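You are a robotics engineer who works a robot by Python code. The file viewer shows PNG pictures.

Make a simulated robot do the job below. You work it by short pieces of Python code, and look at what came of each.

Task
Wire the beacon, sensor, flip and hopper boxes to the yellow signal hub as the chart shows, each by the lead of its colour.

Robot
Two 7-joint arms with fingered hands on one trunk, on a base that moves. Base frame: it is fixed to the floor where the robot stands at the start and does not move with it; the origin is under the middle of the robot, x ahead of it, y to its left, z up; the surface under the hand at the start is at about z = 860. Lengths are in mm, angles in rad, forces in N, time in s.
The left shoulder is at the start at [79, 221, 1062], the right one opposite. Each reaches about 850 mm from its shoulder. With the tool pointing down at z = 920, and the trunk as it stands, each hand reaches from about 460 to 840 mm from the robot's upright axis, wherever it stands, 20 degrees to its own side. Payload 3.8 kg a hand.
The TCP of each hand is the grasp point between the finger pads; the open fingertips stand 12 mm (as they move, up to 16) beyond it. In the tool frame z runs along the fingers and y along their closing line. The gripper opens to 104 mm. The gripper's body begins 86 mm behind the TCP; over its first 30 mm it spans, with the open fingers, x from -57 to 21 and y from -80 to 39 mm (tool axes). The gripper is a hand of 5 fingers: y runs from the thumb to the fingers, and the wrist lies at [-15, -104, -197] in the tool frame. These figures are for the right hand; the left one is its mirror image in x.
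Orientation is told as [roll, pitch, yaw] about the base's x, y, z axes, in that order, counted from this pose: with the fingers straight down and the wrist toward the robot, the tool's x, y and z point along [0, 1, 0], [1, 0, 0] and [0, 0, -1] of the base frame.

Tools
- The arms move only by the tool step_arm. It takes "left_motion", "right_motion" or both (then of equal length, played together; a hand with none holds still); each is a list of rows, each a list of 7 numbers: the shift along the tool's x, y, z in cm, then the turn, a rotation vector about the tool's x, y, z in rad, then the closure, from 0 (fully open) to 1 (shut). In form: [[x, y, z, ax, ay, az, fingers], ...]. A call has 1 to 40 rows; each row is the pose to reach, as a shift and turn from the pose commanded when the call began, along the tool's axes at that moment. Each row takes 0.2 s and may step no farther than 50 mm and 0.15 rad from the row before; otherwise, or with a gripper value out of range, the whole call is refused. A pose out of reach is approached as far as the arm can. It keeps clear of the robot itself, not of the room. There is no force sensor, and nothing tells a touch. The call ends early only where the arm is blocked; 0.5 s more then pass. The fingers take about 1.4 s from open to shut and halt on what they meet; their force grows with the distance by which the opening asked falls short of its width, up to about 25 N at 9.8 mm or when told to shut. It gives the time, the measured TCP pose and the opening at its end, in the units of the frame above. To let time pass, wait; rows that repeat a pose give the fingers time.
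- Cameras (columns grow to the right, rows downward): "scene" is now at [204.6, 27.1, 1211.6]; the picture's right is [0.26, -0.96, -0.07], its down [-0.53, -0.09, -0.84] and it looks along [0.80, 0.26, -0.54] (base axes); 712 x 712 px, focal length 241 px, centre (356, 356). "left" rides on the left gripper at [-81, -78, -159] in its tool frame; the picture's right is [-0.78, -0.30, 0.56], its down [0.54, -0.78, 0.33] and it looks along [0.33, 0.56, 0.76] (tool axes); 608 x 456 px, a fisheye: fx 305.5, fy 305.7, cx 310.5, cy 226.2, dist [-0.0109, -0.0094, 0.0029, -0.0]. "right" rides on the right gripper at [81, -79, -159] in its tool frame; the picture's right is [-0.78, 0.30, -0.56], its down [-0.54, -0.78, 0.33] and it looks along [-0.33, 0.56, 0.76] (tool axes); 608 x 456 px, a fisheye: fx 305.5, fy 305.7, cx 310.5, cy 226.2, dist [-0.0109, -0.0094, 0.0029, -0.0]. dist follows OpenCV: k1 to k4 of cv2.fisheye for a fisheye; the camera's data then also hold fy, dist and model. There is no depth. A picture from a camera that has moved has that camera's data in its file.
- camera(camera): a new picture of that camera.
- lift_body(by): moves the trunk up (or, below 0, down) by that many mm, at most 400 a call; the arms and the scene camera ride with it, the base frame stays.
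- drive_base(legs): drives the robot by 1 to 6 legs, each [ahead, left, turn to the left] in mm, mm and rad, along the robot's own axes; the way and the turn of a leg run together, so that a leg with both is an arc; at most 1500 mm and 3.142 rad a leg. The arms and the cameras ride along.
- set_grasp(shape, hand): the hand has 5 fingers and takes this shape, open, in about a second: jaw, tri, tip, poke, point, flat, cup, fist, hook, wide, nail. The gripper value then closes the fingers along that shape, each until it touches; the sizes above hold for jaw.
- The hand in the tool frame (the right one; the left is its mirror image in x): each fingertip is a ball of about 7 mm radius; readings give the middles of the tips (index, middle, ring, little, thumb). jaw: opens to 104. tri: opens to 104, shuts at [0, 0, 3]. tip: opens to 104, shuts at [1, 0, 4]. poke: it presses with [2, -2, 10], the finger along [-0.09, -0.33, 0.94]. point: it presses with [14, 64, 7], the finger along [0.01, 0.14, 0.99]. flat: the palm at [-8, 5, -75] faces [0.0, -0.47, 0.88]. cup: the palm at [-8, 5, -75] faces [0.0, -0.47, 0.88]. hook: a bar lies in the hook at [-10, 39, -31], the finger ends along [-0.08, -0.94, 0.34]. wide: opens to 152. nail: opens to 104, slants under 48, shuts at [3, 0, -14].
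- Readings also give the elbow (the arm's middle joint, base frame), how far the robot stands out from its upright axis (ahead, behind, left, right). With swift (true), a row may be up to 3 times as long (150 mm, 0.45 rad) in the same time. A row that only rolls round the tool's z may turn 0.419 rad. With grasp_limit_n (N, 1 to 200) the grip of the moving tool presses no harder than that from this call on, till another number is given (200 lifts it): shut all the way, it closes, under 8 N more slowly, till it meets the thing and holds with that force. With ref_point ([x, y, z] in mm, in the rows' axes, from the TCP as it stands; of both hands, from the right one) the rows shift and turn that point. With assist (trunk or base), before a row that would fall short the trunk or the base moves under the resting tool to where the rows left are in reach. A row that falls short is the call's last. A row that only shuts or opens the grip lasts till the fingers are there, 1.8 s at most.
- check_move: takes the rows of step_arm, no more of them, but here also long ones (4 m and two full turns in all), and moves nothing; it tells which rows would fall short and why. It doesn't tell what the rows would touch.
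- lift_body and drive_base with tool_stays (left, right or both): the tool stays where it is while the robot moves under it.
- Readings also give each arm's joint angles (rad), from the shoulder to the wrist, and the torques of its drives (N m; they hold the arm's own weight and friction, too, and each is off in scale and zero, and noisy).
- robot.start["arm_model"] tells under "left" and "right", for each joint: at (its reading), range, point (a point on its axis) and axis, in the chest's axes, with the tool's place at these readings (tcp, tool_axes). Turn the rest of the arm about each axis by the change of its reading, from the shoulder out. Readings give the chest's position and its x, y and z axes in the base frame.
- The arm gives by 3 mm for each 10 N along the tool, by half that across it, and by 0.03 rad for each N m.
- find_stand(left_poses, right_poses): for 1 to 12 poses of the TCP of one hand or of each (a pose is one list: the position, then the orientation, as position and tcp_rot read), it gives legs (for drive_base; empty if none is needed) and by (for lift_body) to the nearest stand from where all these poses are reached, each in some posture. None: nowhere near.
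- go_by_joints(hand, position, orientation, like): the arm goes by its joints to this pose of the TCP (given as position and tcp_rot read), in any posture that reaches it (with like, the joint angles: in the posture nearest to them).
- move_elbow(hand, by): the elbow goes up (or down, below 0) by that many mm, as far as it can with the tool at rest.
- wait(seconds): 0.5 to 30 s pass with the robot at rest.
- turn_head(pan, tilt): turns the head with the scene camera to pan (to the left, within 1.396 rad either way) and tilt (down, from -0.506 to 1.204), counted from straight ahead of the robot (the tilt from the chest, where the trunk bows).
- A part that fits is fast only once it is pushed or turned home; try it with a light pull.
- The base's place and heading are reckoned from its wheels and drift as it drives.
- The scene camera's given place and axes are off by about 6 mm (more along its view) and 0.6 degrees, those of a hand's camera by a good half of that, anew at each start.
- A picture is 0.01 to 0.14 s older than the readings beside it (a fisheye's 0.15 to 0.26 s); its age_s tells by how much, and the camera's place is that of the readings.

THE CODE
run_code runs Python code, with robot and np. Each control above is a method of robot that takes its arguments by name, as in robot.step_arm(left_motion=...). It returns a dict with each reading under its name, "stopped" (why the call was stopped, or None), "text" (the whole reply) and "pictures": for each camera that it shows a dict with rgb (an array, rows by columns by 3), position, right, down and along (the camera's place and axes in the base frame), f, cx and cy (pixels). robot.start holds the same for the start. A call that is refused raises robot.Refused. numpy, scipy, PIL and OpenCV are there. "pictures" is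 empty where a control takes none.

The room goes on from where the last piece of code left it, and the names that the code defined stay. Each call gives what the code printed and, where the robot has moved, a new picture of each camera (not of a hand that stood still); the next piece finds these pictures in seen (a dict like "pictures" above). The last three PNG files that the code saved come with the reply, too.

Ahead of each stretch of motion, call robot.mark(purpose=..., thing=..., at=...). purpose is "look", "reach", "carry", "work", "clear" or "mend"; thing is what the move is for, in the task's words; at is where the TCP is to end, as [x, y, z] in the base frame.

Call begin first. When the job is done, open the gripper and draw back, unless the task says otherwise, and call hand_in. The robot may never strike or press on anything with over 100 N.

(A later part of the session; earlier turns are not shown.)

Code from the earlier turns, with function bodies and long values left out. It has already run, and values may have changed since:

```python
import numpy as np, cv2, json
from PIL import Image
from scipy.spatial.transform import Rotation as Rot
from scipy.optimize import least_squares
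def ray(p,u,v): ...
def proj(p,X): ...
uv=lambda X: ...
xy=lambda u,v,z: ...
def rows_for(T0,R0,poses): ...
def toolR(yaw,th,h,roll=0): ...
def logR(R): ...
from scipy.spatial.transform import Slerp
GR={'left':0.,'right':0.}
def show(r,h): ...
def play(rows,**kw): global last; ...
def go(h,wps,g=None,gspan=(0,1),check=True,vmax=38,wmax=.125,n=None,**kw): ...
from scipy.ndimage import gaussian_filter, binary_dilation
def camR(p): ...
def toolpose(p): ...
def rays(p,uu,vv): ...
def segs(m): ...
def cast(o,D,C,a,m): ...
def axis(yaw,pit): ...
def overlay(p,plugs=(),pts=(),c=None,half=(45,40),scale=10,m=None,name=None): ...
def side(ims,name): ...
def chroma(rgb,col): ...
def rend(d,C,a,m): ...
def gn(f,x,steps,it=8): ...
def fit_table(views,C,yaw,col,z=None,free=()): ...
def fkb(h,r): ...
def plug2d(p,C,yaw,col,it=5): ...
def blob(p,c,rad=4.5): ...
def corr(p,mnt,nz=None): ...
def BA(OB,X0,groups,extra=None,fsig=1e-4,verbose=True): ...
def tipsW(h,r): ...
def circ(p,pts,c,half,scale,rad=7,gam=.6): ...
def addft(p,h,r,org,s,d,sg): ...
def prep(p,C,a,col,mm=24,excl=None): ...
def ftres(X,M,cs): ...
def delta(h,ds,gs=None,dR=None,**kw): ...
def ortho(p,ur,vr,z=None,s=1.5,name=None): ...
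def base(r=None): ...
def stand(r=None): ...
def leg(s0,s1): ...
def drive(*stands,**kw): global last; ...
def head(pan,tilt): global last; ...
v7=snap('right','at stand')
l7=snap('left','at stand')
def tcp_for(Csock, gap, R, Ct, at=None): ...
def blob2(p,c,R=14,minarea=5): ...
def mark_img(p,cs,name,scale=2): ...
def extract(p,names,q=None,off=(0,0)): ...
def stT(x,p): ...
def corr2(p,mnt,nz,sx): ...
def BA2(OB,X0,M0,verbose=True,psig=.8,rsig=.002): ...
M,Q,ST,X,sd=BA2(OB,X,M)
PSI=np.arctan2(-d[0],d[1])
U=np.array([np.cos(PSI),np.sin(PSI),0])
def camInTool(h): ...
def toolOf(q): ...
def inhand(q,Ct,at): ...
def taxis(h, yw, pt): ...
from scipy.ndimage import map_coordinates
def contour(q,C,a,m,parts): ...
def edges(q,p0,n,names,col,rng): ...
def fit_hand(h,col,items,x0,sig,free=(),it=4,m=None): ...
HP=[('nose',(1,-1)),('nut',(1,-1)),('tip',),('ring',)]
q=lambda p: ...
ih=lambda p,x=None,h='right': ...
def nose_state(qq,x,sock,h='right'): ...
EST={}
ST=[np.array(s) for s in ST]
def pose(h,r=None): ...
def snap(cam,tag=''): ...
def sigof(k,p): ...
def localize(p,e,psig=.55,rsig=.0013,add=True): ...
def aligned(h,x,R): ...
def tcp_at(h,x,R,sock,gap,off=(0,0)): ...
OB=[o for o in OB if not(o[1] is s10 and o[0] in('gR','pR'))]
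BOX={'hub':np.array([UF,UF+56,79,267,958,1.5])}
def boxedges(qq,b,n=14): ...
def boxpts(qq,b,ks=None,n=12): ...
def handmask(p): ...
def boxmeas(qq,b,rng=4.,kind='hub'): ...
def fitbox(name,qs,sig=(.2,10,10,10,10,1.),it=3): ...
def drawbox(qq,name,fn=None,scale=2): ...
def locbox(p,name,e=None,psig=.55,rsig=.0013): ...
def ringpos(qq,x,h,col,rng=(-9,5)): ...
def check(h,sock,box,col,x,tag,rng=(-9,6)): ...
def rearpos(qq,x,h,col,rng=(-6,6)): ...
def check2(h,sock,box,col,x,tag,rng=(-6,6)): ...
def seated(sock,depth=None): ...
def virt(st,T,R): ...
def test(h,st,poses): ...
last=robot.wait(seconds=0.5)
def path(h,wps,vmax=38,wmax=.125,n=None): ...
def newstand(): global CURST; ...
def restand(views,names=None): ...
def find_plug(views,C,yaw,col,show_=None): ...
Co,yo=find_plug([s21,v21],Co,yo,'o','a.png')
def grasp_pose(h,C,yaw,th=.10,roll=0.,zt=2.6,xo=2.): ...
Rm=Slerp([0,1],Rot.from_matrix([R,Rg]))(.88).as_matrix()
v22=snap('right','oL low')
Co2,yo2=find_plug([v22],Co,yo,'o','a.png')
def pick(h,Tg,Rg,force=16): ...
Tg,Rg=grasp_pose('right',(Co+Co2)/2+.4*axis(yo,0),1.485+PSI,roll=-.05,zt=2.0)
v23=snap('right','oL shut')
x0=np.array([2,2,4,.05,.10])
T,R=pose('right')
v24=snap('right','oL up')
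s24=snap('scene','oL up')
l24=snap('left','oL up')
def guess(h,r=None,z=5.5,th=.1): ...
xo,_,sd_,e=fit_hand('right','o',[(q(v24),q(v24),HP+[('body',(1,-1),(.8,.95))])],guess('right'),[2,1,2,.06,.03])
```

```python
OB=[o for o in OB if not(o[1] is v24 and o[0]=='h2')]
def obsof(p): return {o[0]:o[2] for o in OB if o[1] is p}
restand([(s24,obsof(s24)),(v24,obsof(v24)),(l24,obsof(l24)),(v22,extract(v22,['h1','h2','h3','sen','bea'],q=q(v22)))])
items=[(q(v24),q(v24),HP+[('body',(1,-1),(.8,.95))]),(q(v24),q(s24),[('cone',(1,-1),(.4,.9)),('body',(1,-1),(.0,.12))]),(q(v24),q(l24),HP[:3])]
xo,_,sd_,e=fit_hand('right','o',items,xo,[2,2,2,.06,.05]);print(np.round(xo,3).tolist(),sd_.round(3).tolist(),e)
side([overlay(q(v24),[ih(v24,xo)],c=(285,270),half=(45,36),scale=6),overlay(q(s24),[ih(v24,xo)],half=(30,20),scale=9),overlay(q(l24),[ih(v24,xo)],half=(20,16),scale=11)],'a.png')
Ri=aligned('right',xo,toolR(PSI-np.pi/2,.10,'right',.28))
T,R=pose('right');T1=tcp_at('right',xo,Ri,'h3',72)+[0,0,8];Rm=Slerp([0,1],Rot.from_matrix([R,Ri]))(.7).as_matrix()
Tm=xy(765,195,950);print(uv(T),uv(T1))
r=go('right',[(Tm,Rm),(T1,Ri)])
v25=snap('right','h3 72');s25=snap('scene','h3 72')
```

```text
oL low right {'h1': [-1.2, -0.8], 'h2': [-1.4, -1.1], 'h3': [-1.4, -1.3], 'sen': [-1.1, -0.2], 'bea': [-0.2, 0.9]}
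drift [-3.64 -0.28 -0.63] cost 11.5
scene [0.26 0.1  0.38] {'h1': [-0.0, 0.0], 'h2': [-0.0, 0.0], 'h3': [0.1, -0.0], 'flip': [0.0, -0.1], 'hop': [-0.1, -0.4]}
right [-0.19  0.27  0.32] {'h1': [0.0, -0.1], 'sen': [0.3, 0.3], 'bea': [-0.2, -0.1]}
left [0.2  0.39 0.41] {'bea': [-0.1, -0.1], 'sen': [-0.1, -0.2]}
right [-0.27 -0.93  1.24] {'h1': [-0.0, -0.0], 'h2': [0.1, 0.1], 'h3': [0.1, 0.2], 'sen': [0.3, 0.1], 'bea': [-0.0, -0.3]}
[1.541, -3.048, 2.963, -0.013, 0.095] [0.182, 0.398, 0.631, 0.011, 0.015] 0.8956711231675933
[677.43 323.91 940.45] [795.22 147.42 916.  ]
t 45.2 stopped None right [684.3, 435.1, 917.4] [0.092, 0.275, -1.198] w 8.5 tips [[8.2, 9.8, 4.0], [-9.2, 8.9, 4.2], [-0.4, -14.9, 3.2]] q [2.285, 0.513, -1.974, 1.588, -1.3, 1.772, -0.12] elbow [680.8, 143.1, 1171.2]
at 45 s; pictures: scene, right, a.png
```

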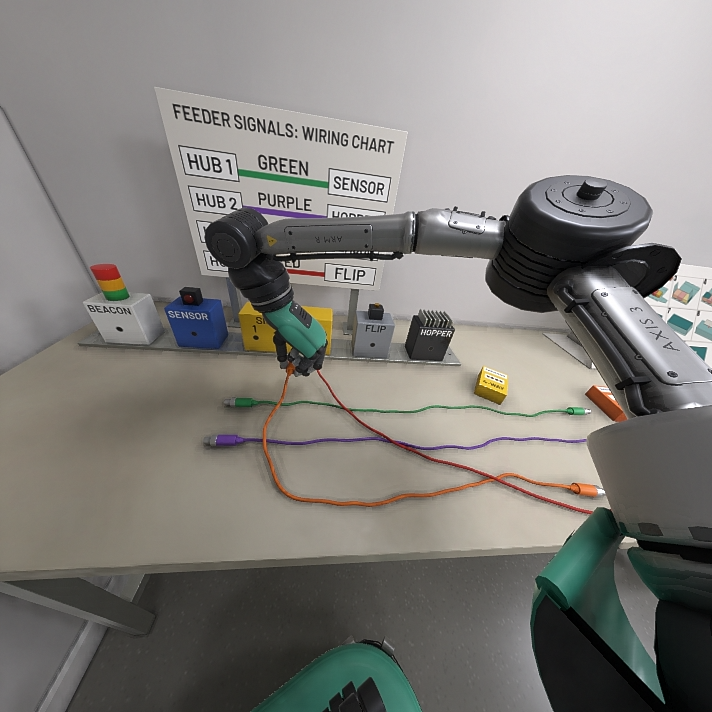

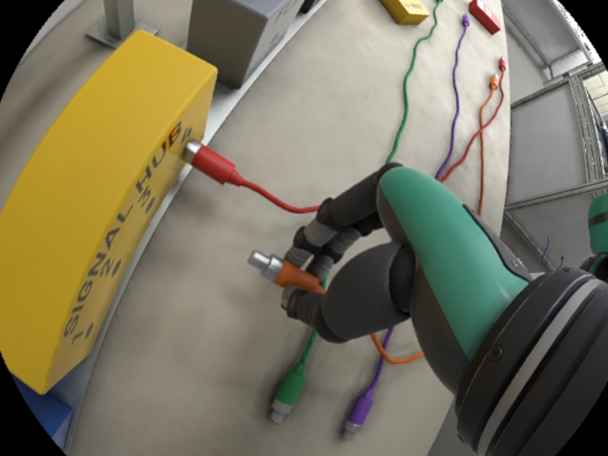

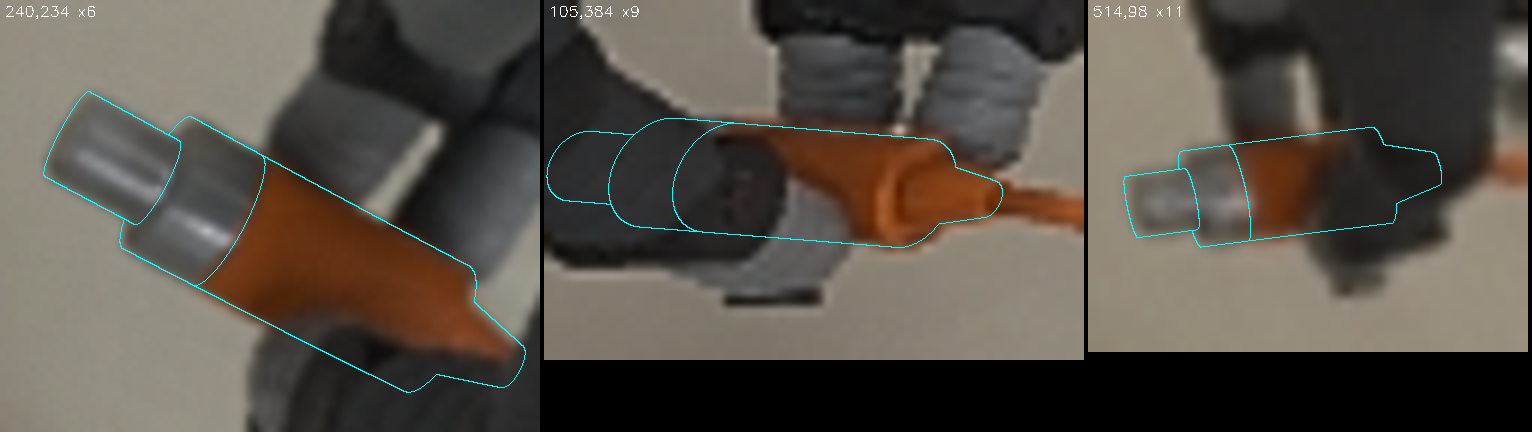

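```python
localize(v25,extract(v25,['h1','h2','h3'],q=q(v25)));localize(s25,extract(s25,['bea','sen','h1','flip','hop'],q=q(s25)))
xo2,_,sd_,e=fit_hand('right','o',[(q(v25),q(v25),HP+[('body',(1,-1),(.8,.95))]),(q(v25),q(s25),[('cone',(1,-1),(.5,1.))])],xo,[.6,.6,.6,.03,.02]);print(np.round(xo2,3).tolist(),e)
nose_state(q(v25),xo2,'h3')
im=overlay(q(v24),c=(320,225),half=(55,55),scale=8);im=(255*(im/255.)**.6).astype(np.uint8);Image.fromarray(im).save('a.png')
im=overlay(q(s25),[ih(v25,xo2),seated('h4')],c=(302,355),half=(34,28),scale=14);im=(255*(im/255.)**.7).astype(np.uint8);Image.fromarray(im).save('b.png')
def ontoolx(qq,u,v,x):
    T,R=toolOf(qq);o,d=ray(qq,u,v);o=R.T@(o-T);d=R.T@d;return o+d*(x-o[0])/d[0]
for nm,c in(('DIP',(299,236)),('PIP',(325,207))): print(nm,ontoolx(q(v24),*c,15),ontoolx(q(v24),*c,17))
```

```text
h3 72 right {'h1': [1.3, 2.6], 'h2': [1.3, 2.3], 'h3': [1.4, 2.1]}
loc [ 1.48 -0.08 -0.37] [-0.01 -0.06 -0.01] res {'h1': [0.1, -0.2], 'h2': [0.0, 0.1], 'h3': [-0.1, 0.0]}
h3 72 scene {'bea': [-0.1, 0.2], 'sen': [-0.3, 0.3], 'h1': [-0.0, 0.5], 'flip': [-0.1, 0.8], 'hop': [0.0, 0.9]}
loc [0.25 0.09 0.29] [-0.02 -0.09  0.03] res {'bea': [-0.0, 0.1], 'sen': [0.2, 0.1], 'h1': [-0.0, -0.1], 'flip': [0.0, -0.2], 'hop': [-0.1, -0.3]}
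[1.699, -3.37, 3.095, 0.002, 0.081] 0.7735948429781506
nose-socket (u,v,z) [-70.33  -2.51   8.58] axis [1.0, -0.022, 0.012]
DIP [15.   18.32 -8.67] [ 17.    15.18 -13.52]
PIP [ 15.    31.86 -29.49] [ 17.    28.27 -33.67]
at 45 s; pictures: a.png, b.png
```

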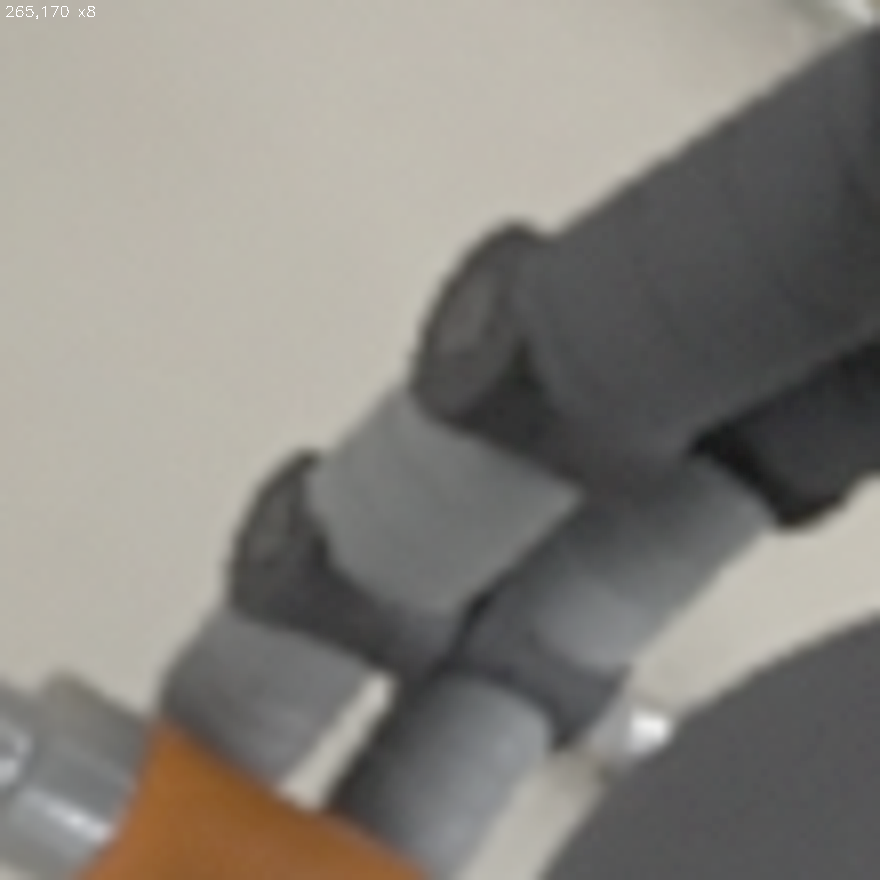

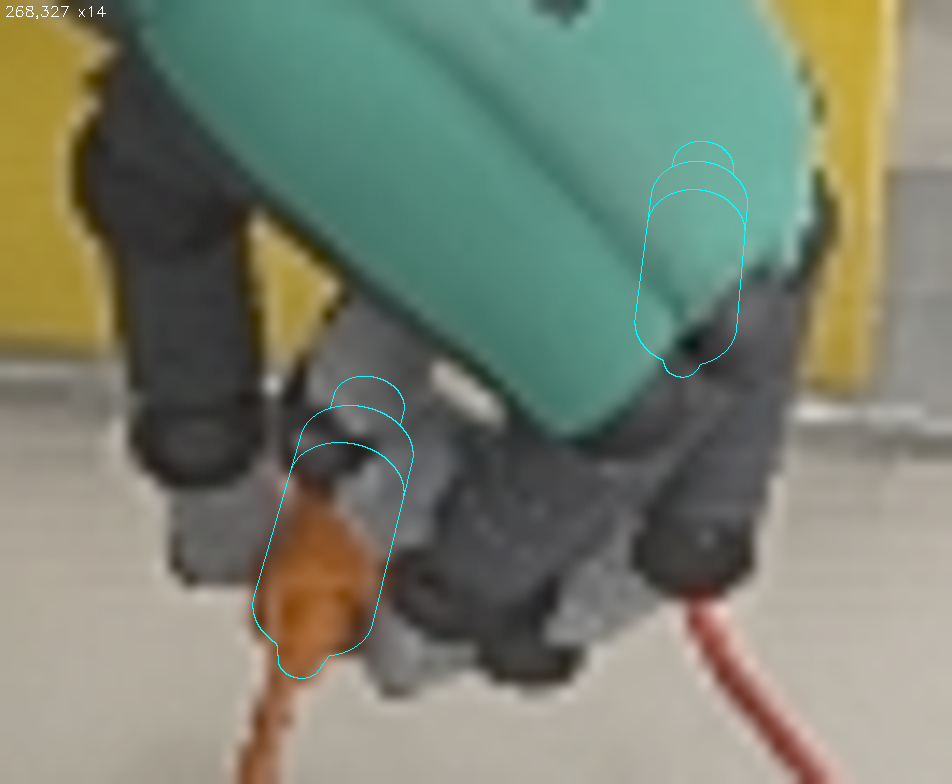

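```python
def rayT(qs,qh,u,v):
    T,R=toolOf(qh);o,d=ray(qs,u,v);return R.T@(o-T),R.T@d
for nm,c in(('midPIP',(695,552)),('midDIP',(530,655)),('thumbIP',(197,445))):
    o,d=rayT(q(s25),q(v25),268+c[0]/14,327+c[1]/14);print(nm,[(o+d*(x-o[0])/d[0]).round(1).tolist() for x in((-10,-14,-18) if nm[0]=='m' else (0,))])
ims=[]
for s_,v_ in((s24,v24),(l24,v24),(l7,v7)):
    T,R=toolOf(q(v_));im=overlay(q(s_),c=proj(q(s_),T+R@[-5,25,-20]),half=(30,30) if s_['cam']=='scene' else (22,22),scale=8 if s_['cam']=='scene' else 11,pts=[T+R@np.array(p_) for p_ in([8,19,-9],[8,33,-29],[-10,22,-6],[-12,42,-22])]);ims.append((255*(im/255.)**.6).astype(np.uint8))
side(ims,'a.png')
for ro in(.1,0,-.1):
    Rr=aligned('right',xo2,toolR(PSI-np.pi/2,.10,'right',ro))
    print(ro,[test('right',stand(),[(tcp_at('right',xo2,Rr,s_,60),Rr),(tcp_at('right',xo2,Rr,s_,-25),Rr)])[:110] for s_ in('h3','h2','h1')])
```

```text
midPIP [[-10.0, 39.4, -25.0], [-14.0, 38.7, -28.8], [-18.0, 38.0, -32.6]]
midDIP [[-10.0, 24.7, 0.8], [-14.0, 24.2, -3.3], [-18.0, 23.7, -7.4]]
thumbIP [[0.0, -23.1, -10.2]]
0.1 ['every row is in reach', 'every row is in reach', 'right hand would fall short: row 2 (row 2: the arm is stretched; short by 10.0 mm and 0.0 rad; the last pose i']
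0 ['every row is in reach', 'every row is in reach', 'right hand would fall short: row 2 (row 2: joint 6 at its end (1 is at the shoulder); short by 30.0 mm and 0.0']
-0.1 ['every row is in reach', 'every row is in reach', 'right hand would fall short: row 2 (row 2: joint 3, 6 at its end (1 is at the shoulder); short by 54.0 mm and ']
at 45 s; pictures: scene, a.png
```

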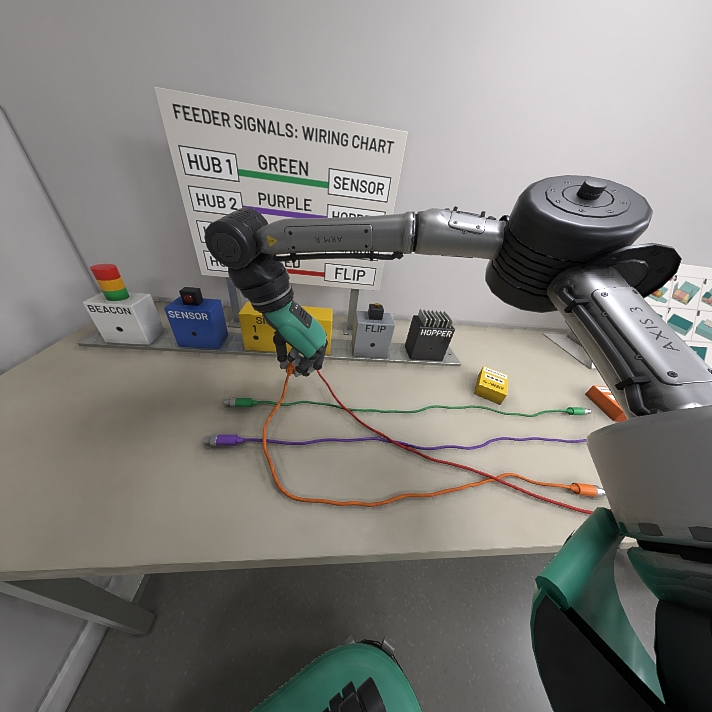

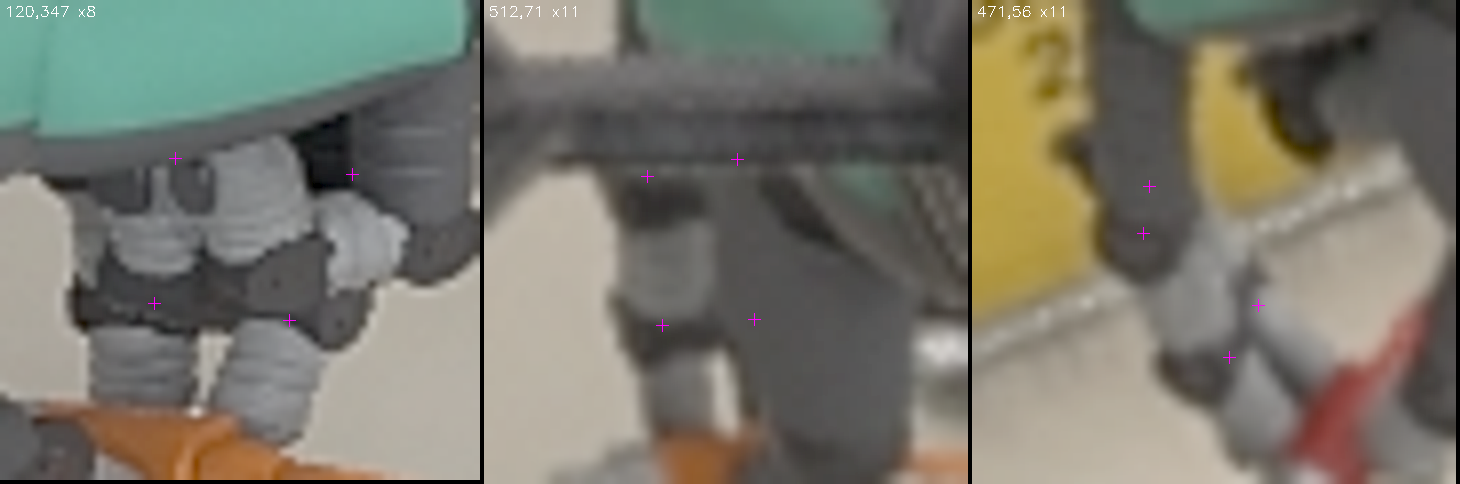

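```python
xo=(xo+xo2)/2;xo[0:2]=xo2[0:2];xo[3]=xo2[3]
Ri=aligned('right',xo,toolR(PSI-np.pi/2,.10,'right',-.1))
r=go('right',[(tcp_at('right',xo,Ri,'h3',38,(0,1.5)),Ri),(tcp_at('right',xo,Ri,'h3',5),Ri)],vmax=20)
v26=snap('right','h3 5');s26=snap('scene','h3 5');print(uv(toolOf(q(v26))[0]))
locbox(v26,'hub',psig=1.);localize(s26,extract(s26,['bea','sen','flip','hop'],q=q(s26)),add=False)
xo3,_,sd_,e=fit_hand('right','o',[(q(v26),q(v26),HP[:2]+HP[3:]+[('body',(1,-1),(.8,.95))]),(q(v26),q(s26),[('cone',(1,-1),(.5,1.))])],xo,[.6,.6,.5,.03,.015]);print(np.round(xo3,3).tolist(),e)
nose_state(q(v26),xo,'h3');nose_state(q(v26),xo3,'h3')
side([overlay(q(v26),[ih(v26,xo3)],c=(285,270),half=(45,36),scale=8),overlay(q(s26),[ih(v26,xo3),seated('h4')],c=(305,348),half=(26,22),scale=14)],'a.png')
```

```text
t 47.2 stopped None right [744.8, 461.6, 911.0] [0.09, -0.096, -1.18] w 8.5 tips [[8.2, 9.8, 4.0], [-9.2, 8.9, 4.2], [-0.4, -14.9, 3.2]] q [2.18, 0.126, -2.173, 0.997, -1.356, 1.981, -0.466] elbow [622.8, 240.5, 1152.9]
[861.04 149.87 910.57]
locbox [ 1.54 -0.87  0.87] [-0.01 -0.01 -0.05] n [21] rms px 0.13999999999999999
h3 5 scene {'bea': [-0.1, 0.1], 'sen': [-0.3, 0.3], 'flip': [-0.1, 0.7], 'hop': [0.0, 0.9]}
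loc [0.24 0.07 0.24] [-0.03 -0.09  0.03] res {'bea': [-0.0, 0.1], 'sen': [0.2, 0.0], 'flip': [0.0, -0.2], 'hop': [-0.1, -0.3]}
[0.764, -2.402, 5.785, -0.012, 0.088] 1.7526489350664365
nose-socket (u,v,z) [-4.61  0.98  2.18] axis [1.0, -0.0, 0.001]
nose-socket (u,v,z) [-5.3   0.18 -0.57] axis [1.0, 0.013, 0.0]
at 47 s; pictures: scene, right, a.png
```

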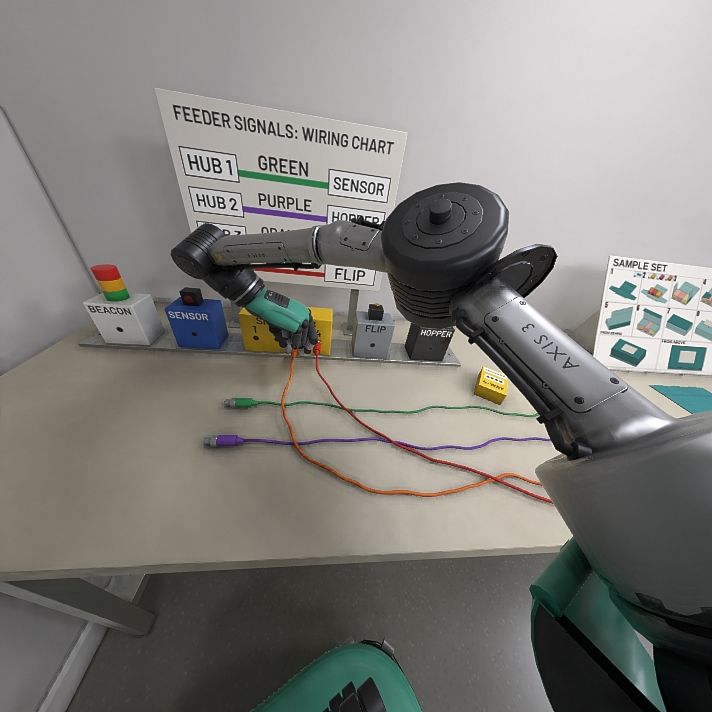

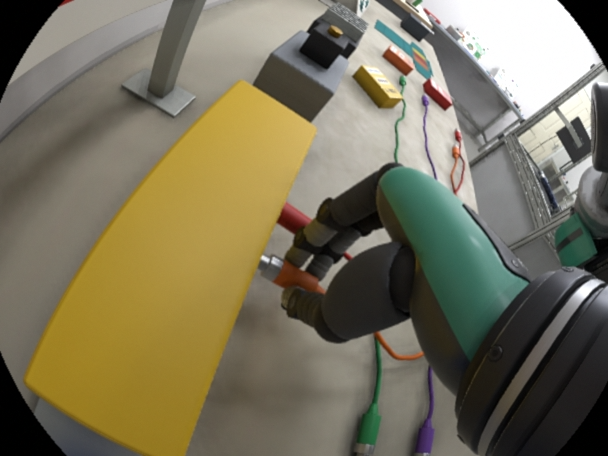

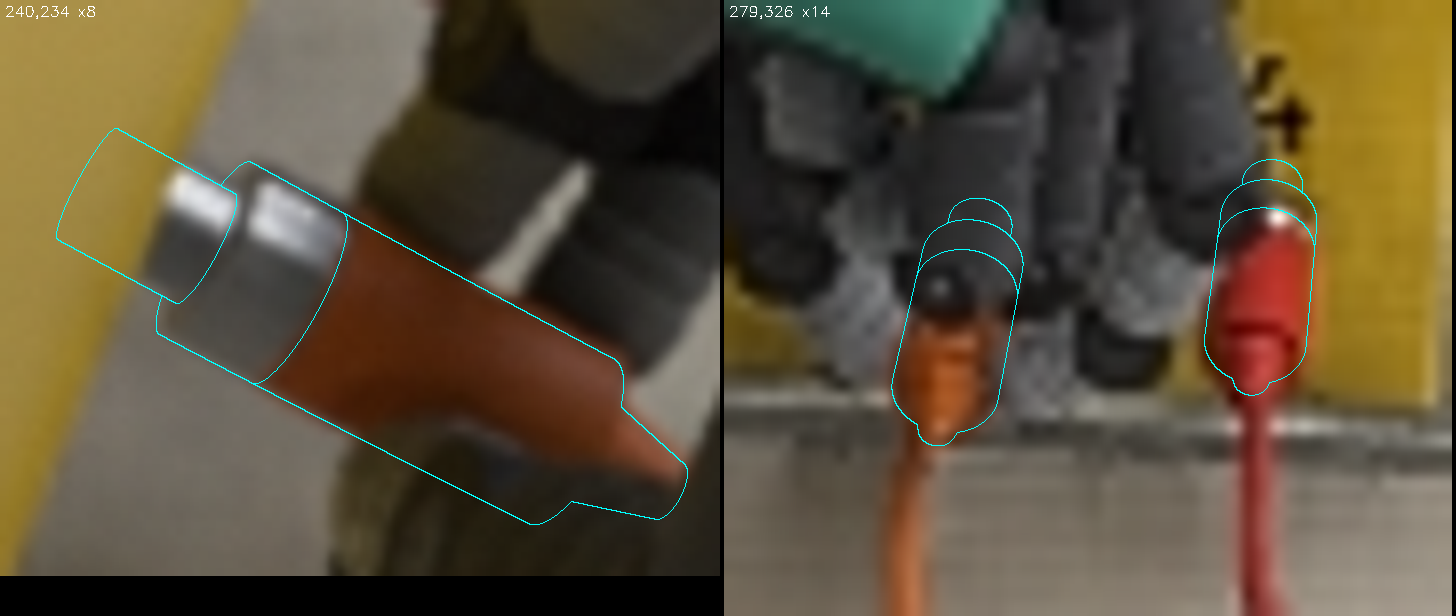

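```python
for p in(s24,s25,s26): locbox(p,'hub',e=extract(p,['sen','flip','bea'] if p is not s24 else ['h1','h2','h3','sen','flip'],q=q(p)))
side([overlay(q(s24),[seated('h4')],pts=[X['h3']],c=(308,346),half=(18,16),scale=14),overlay(q(s26),[ih(v26,xo),seated('h4')],c=(306,348),half=(20,16),scale=14),overlay(q(s25),[ih(v25,xo)],c=(292,366),half=(12,16),scale=14)],'a.png')
side([drawbox(q(v26),'hub',scale=1.6),overlay(q(v26),[ih(v26,xo),seated('h4')],c=(290,245),half=(42,50),scale=7)],'b.png')
overlay(q(v25),[seated('h4')],half=(42,32),scale=9,name='c.png');
```

```text
oL up scene {'h1': [0.0, -0.0], 'h2': [0.0, -0.0], 'h3': [-0.1, 0.0], 'sen': [-0.3, -0.3], 'flip': [-0.0, 0.1]}
locbox [0.39 0.04 0.14] [-0.   -0.09  0.  ] n [59] rms px 0.126
h3 72 scene {'sen': [-0.2, -0.1], 'flip': [-0.0, 0.2], 'bea': [0.0, -0.1]}
locbox [ 0.21 -0.09  0.2 ] [-0.02 -0.09  0.02] n [49] rms px 0.119
h3 5 scene {'sen': [-0.2, -0.0], 'flip': [-0.0, 0.2], 'bea': [0.0, -0.1]}
locbox [ 0.22 -0.05  0.16] [-0.02 -0.08  0.02] n [45] rms px 0.154
at 47 s; pictures: a.png, b.png, c.png
```

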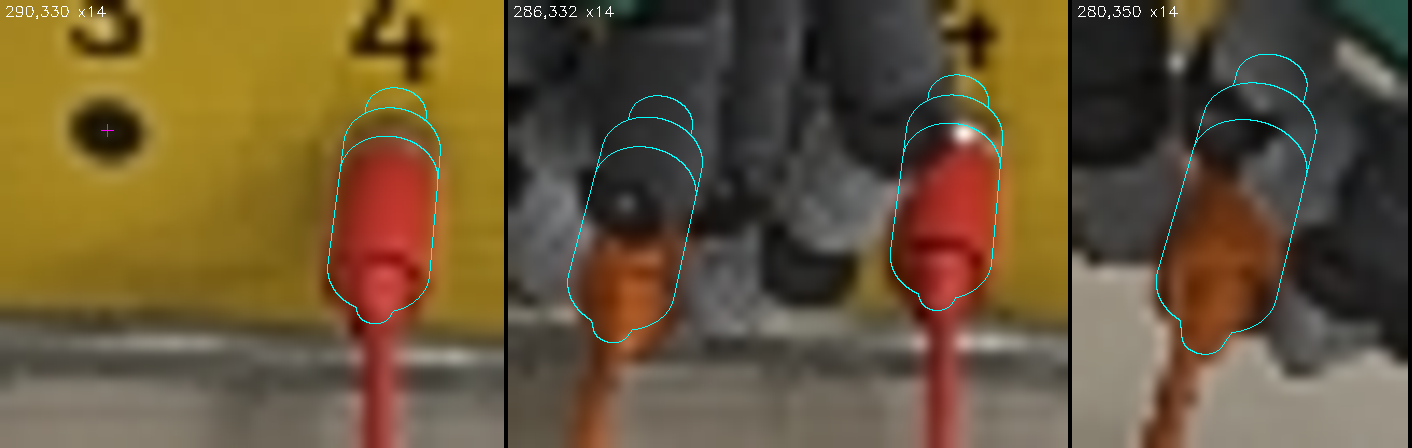

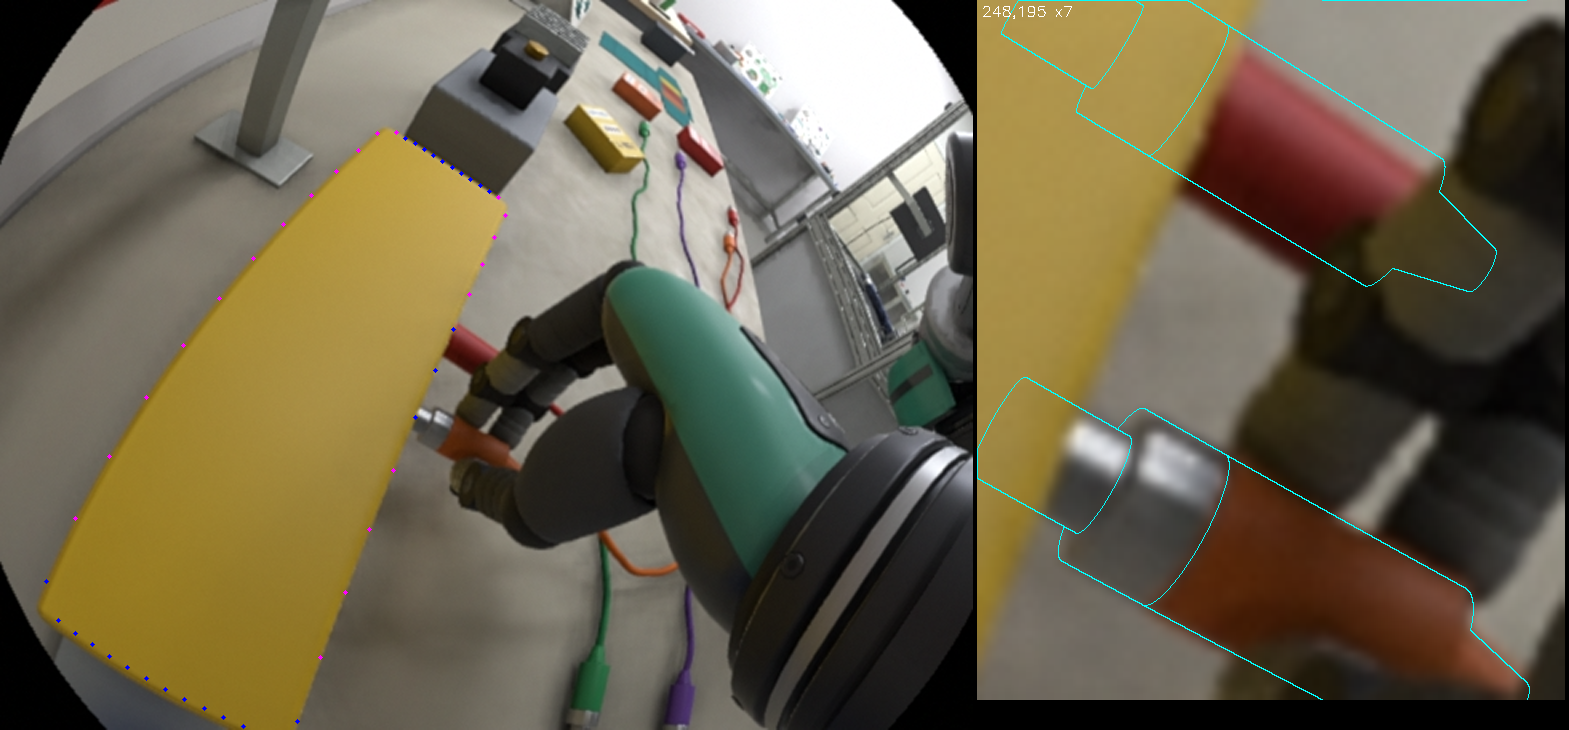

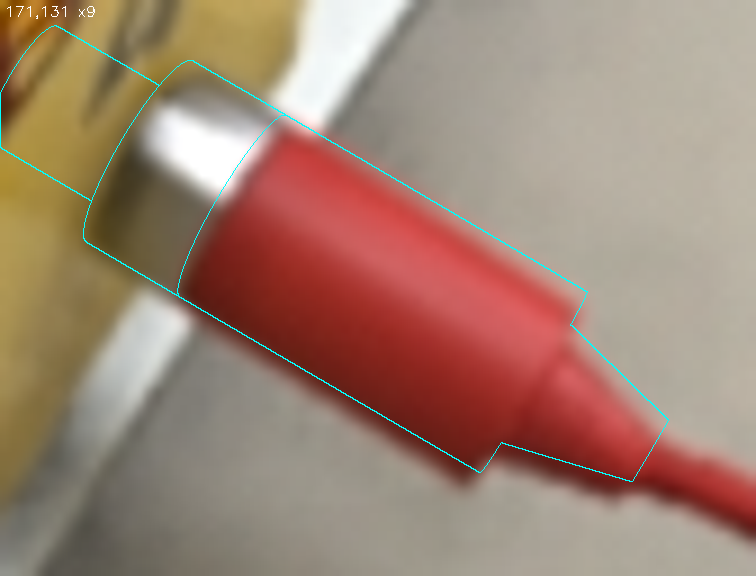

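```python
def boxmeas(qq,b,rng=4.,kind='hub'):
    p0,nn,ks=boxpts(qq,b);f=qq['rgb'].astype(float);ts=np.arange(-rng-2,rng+2.01,.1);hm=handmask(qq);H,W=hm.shape;E=[];Wt=[]
    chans=[f[...,0]-f[...,2]] if kind=='hub' else [f[...,i] for i in range(3)]
    for c,n_ in zip(p0,nn):
        if not(5<c[0]<W-5 and 5<c[1]<H-5) or hm[int(c[1]),int(c[0])]: E.append(c);Wt.append(0);continue
        pts=c+ts[:,None,None]*n_+np.array([-1.5,-.75,0,.75,1.5])[None,:,None]*np.array([-n_[1],n_[0]])-.5
        pr=np.array([map_coordinates(x,[pts[...,1],pts[...,0]],order=1,mode='nearest').mean(1) for x in chans])
        g=gaussian_filter(pr,(0,7),order=(0,1))*10;g=-g[0] if kind=='hub' else np.linalg.norm(g,axis=0)/1.7;i=20+g[20:-20].argmax()
        lum=map_coordinates(f.mean(-1),[pts[[5,-5],2,1],pts[[5,-5],2,0]],order=1,mode='nearest')
        E.append(c+ts[i]*n_);Wt.append(float(20<i<len(ts)-21 and g[i]>(9 if kind=='hub' else 6) and (kind!='hub' or lum.min()>(60 if qq['cam']=='scene' else 25))))
    return np.array(E),np.array(Wt),ks
def locbox(p,name,e=None,psig=1.,rsig=.0015):
    x=np.zeros(6);e=e or {};ks_=list(e);Xa=np.array([X[k] for k in ks_]).reshape(-1,3);c=np.array([e[k] for k in ks_]).reshape(-1,2);sg=np.array([sigof(k,p)*1.3 for k in ks_]).reshape(-1,1)
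    cq=lambda x:corr2(p,M[p['cam']],x,ST[p['st']]);names=[name] if isinstance(name,str) else name
    for k in range(4):
        ms=[boxmeas(cq(x),BOX[nm],[8,5,2.5,2][k],nm) for nm in names]
        def f(x):
            r=[((proj(cq(x),Xa)-c)/sg).ravel(),x[:3]/psig,x[3:]/rsig]
            for nm,(E,w,ks) in zip(names,ms): p0,nn,_=boxpts(cq(x),BOX[nm],ks);r.append(((p0-E)*nn).sum(1)*w/.7)
            return np.concatenate(r)
        s=least_squares(f,x,x_scale=[1,1,1,.003,.003,.003],loss='soft_l1');x=s.x
    qq=cq(x);Q[id(p)]=qq;rr=s.fun[2*len(ks_)+6:];print('locbox',uv(x[:3]),x[3:]*57.3,'n',[{k:int(w.sum()) for k,w in zip(m[2],m[1].reshape(-1,12))} for m in ms],'rms px',round(np.sqrt(np.mean(rr[rr!=0]**2))*.7,2))
    if p['cam']!='scene' and p['read'] is last: EST[p['cam']]=(last,)+toolOf(qq)
    return qq
locbox(v25,'hub',e=obsof(v25));nose_state(q(v25),xo,'h3')
locbox(v26,'hub');nose_state(q(v26),xo,'h3')
side([overlay(q(s26),[ih(v26,xo),seated('h4')],c=(306,348),half=(20,16),scale=14),overlay(q(v26),[ih(v26,xo),seated('h4')],c=(290,245),half=(42,50),scale=6)],'a.png')
drawbox(q(v26),'hub','b.png');
```

```text
locbox [ 1.73 -0.61 -0.59] [-0.03  0.03 -0.07] n [{'bt': 7, 'rt': 12, 'lt': 0, 'fr': 12, 'fl': 11}] rms px 0.26
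nose-socket (u,v,z) [-70.25  -2.39   8.24] axis [1.0, -0.021, 0.004]
locbox [ 1.61 -2.75  0.16] [ 0.09  0.01 -0.04] n [{'ft': 8, 'bt': 11, 'rt': 12, 'lt': 5}] rms px 0.4
nose-socket (u,v,z) [-4.5  -0.63  1.3 ] axis [1.0, 0.0, 0.002]
at 47 s; pictures: a.png, b.png
```

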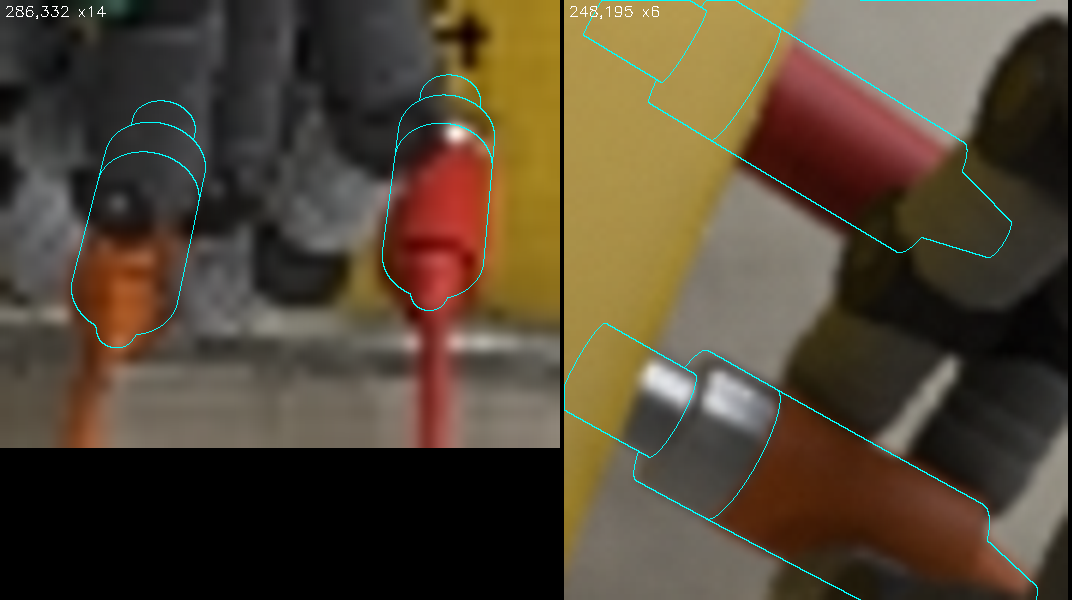

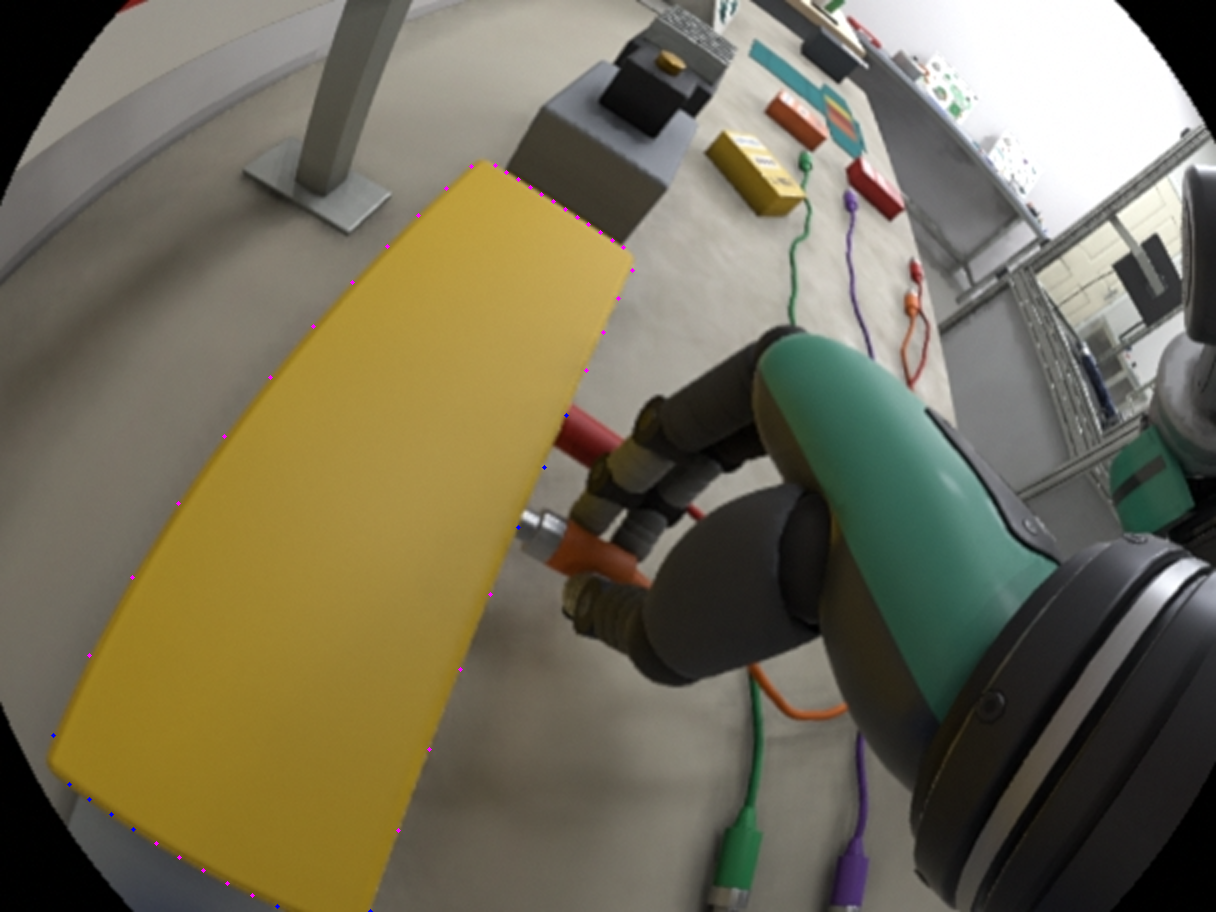

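```python
robot.mark(purpose='work',thing='orange lead plug into hub socket 3',at=list(tcp_at('right',xo,Ri,'h3',-10.5)))
def status(h,sock,box,col,x,tag,sfeat=('sen','flip','bea'),name='a.png'):
    p=snap(h,tag);locbox(p,box);s=snap('scene',tag);localize(s,extract(s,list(sfeat),q=q(s)),add=False)
    a_=taxis(h,x[3],x[4]);d1=rearpos(q(p),x,h,col,(-7,4));d2=ringpos(q(p),x,h,col,(d1-2,d1+2));xn=x.copy();xn[:3]+=d1*a_
    print('slide in hand: rear',round(d1,2),'ring',round(d2,2));nose_state(q(p),xn,sock,h);print('tool-socket',uv(toolOf(q(p))[0]-X[sock]),'torques',last[h+'_joint torques'])
    side([overlay(q(p),[ih(p,xn,h)],c=proj(q(p),ih(p,xn,h)[0]),half=(42,34),scale=8),overlay(q(p),[seated(sock)],c=proj(q(p),ih(p,xn,h)[0]),half=(30,34),scale=8),overlay(q(s),[seated(sock)],half=(12,19),scale=14)],name)
    return p,s,xn
print(last['right_joint torques'],uv(toolOf(q(v26))[0]-X['h3']))
r=delta('right',[xy(2.5,.4,-.2),xy(5,.4,-.2),xy(7.5,.4,-.2),xy(9.5,.4,-.2),xy(10,.4,-.2)])
v27,s27,x27=status('right','h3','hub','o',xo,'h3 in5')
```

```text
[16.68, 0.89, 4.06, -3.4, -0.63, 0.53, -0.09] [-38.25  -3.73   4.42]
t 48.5 stopped None right [750.4, 465.3, 909.8] [0.09, -0.096, -1.18] w 8.5 tips [[8.2, 9.8, 4.0], [-9.2, 8.9, 4.2], [-1.8, -14.7, 2.7]] q [2.164, 0.108, -2.178, 0.941, -1.368, 1.981, -0.501] elbow [620.0, 245.0, 1146.5]
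locbox [ 0.99 -1.08  0.58] [ 0.1   0.03 -0.01] n [{'ft': 8, 'bt': 12, 'rt': 12, 'lt': 7}] rms px 0.4
h3 in5 scene {'sen': [-0.2, 0.3], 'flip': [-0.1, 0.7], 'bea': [-0.1, 0.1]}
loc [0.19 0.04 0.22] [-0.02 -0.07  0.02] res {'sen': [0.2, -0.0], 'flip': [-0.0, -0.3], 'bea': [-0.0, 0.1]}
slide in hand: rear -0.15 ring -0.65
nose-socket (u,v,z) [3.28 0.34 0.99] axis [1.0, -0.001, 0.003]
tool-socket [-30.34  -2.73   4.05] torques [17.25, -0.16, 3.95, -4.23, -1.05, 0.1, 0.08]
at 49 s; pictures: scene, right, a.png
```

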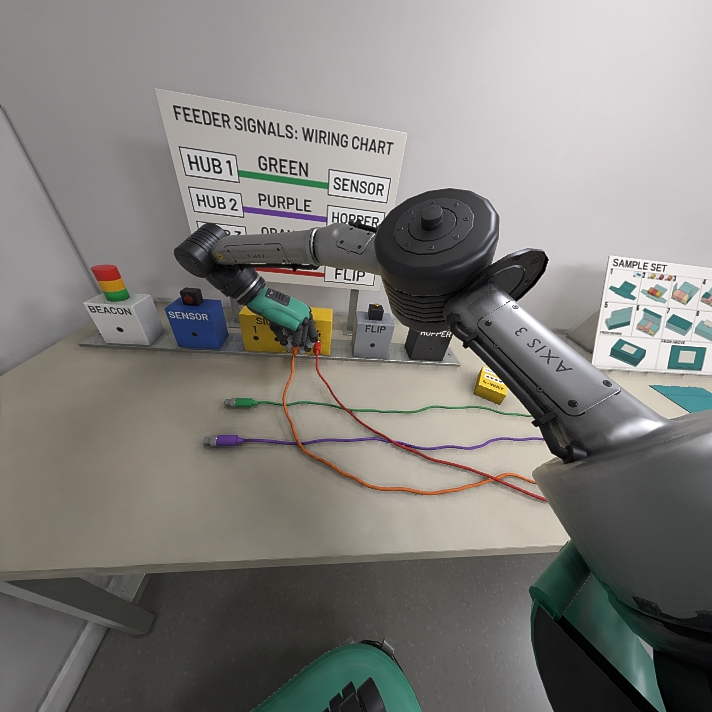

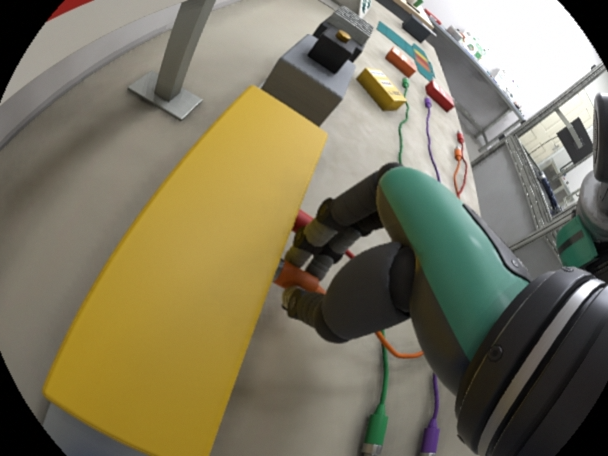

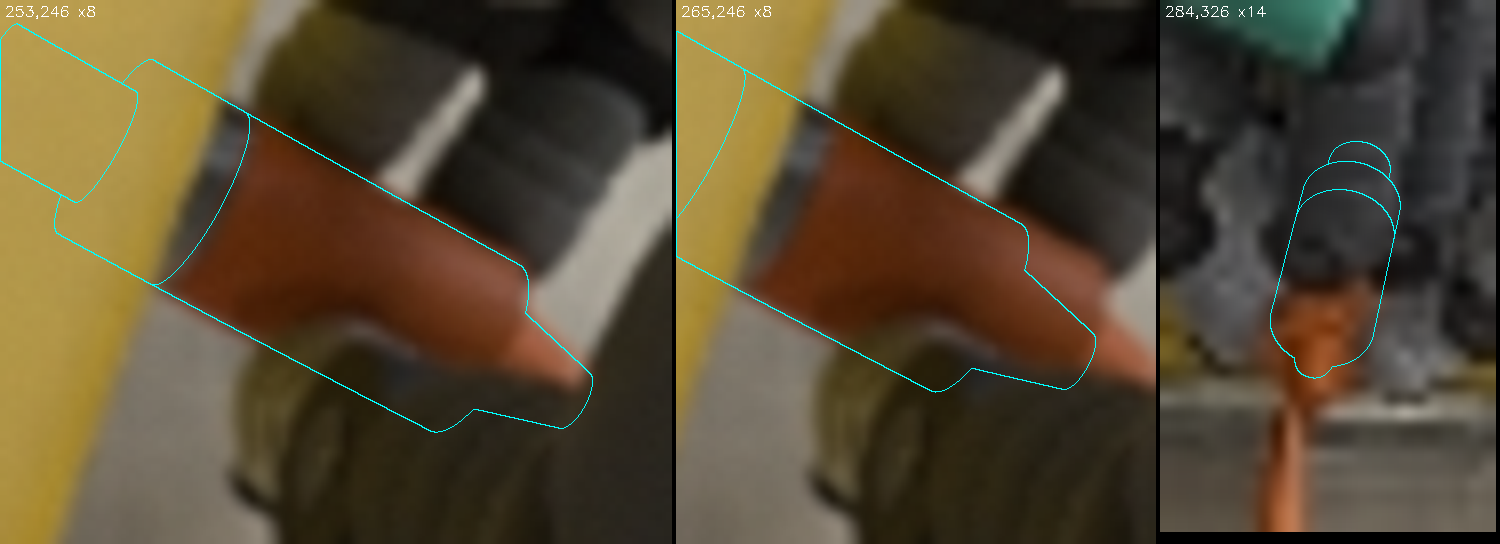

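```python
r=delta('right',[xy(d,0,0) for d in(3,6,9,11.5,13.3,14)],grasp_limit_n=20)
v28,s28,x28=status('right','h3','hub','o',x27,'h3 home')
```

```text
t 50.1 stopped None right [761.6, 469.3, 909.4] [0.083, -0.1, -1.181] w 7.0 tips [[8.7, 9.8, 4.1], [-9.0, 10.6, 4.3], [-1.9, -14.6, 4.2]] q [2.138, 0.08, -2.189, 0.85, -1.384, 1.984, -0.565] elbow [617.8, 251.5, 1140.6]
locbox [ 1.85 -1.25  0.36] [0.05 0.03 0.03] n [{'ft': 5, 'bt': 12, 'rt': 12, 'lt': 5}] rms px 0.4
h3 home scene {'sen': [-0.3, 0.2], 'flip': [-0.0, 0.7], 'bea': [-0.1, 0.1]}
loc [0.2  0.06 0.21] [-0.02 -0.07  0.02] res {'sen': [0.2, 0.0], 'flip': [-0.0, -0.3], 'bea': [-0.0, 0.1]}
slide in hand: rear -1.5 ring -2.4
nose-socket (u,v,z) [11.94 -0.3   1.63] axis [1.0, -0.002, -0.002]
tool-socket [-20.16  -3.32   4.88] torques [20.36, 2.58, 2.65, -5.93, -2.89, -1.67, 0.45]
at 50 s; pictures: scene, right, a.png
```

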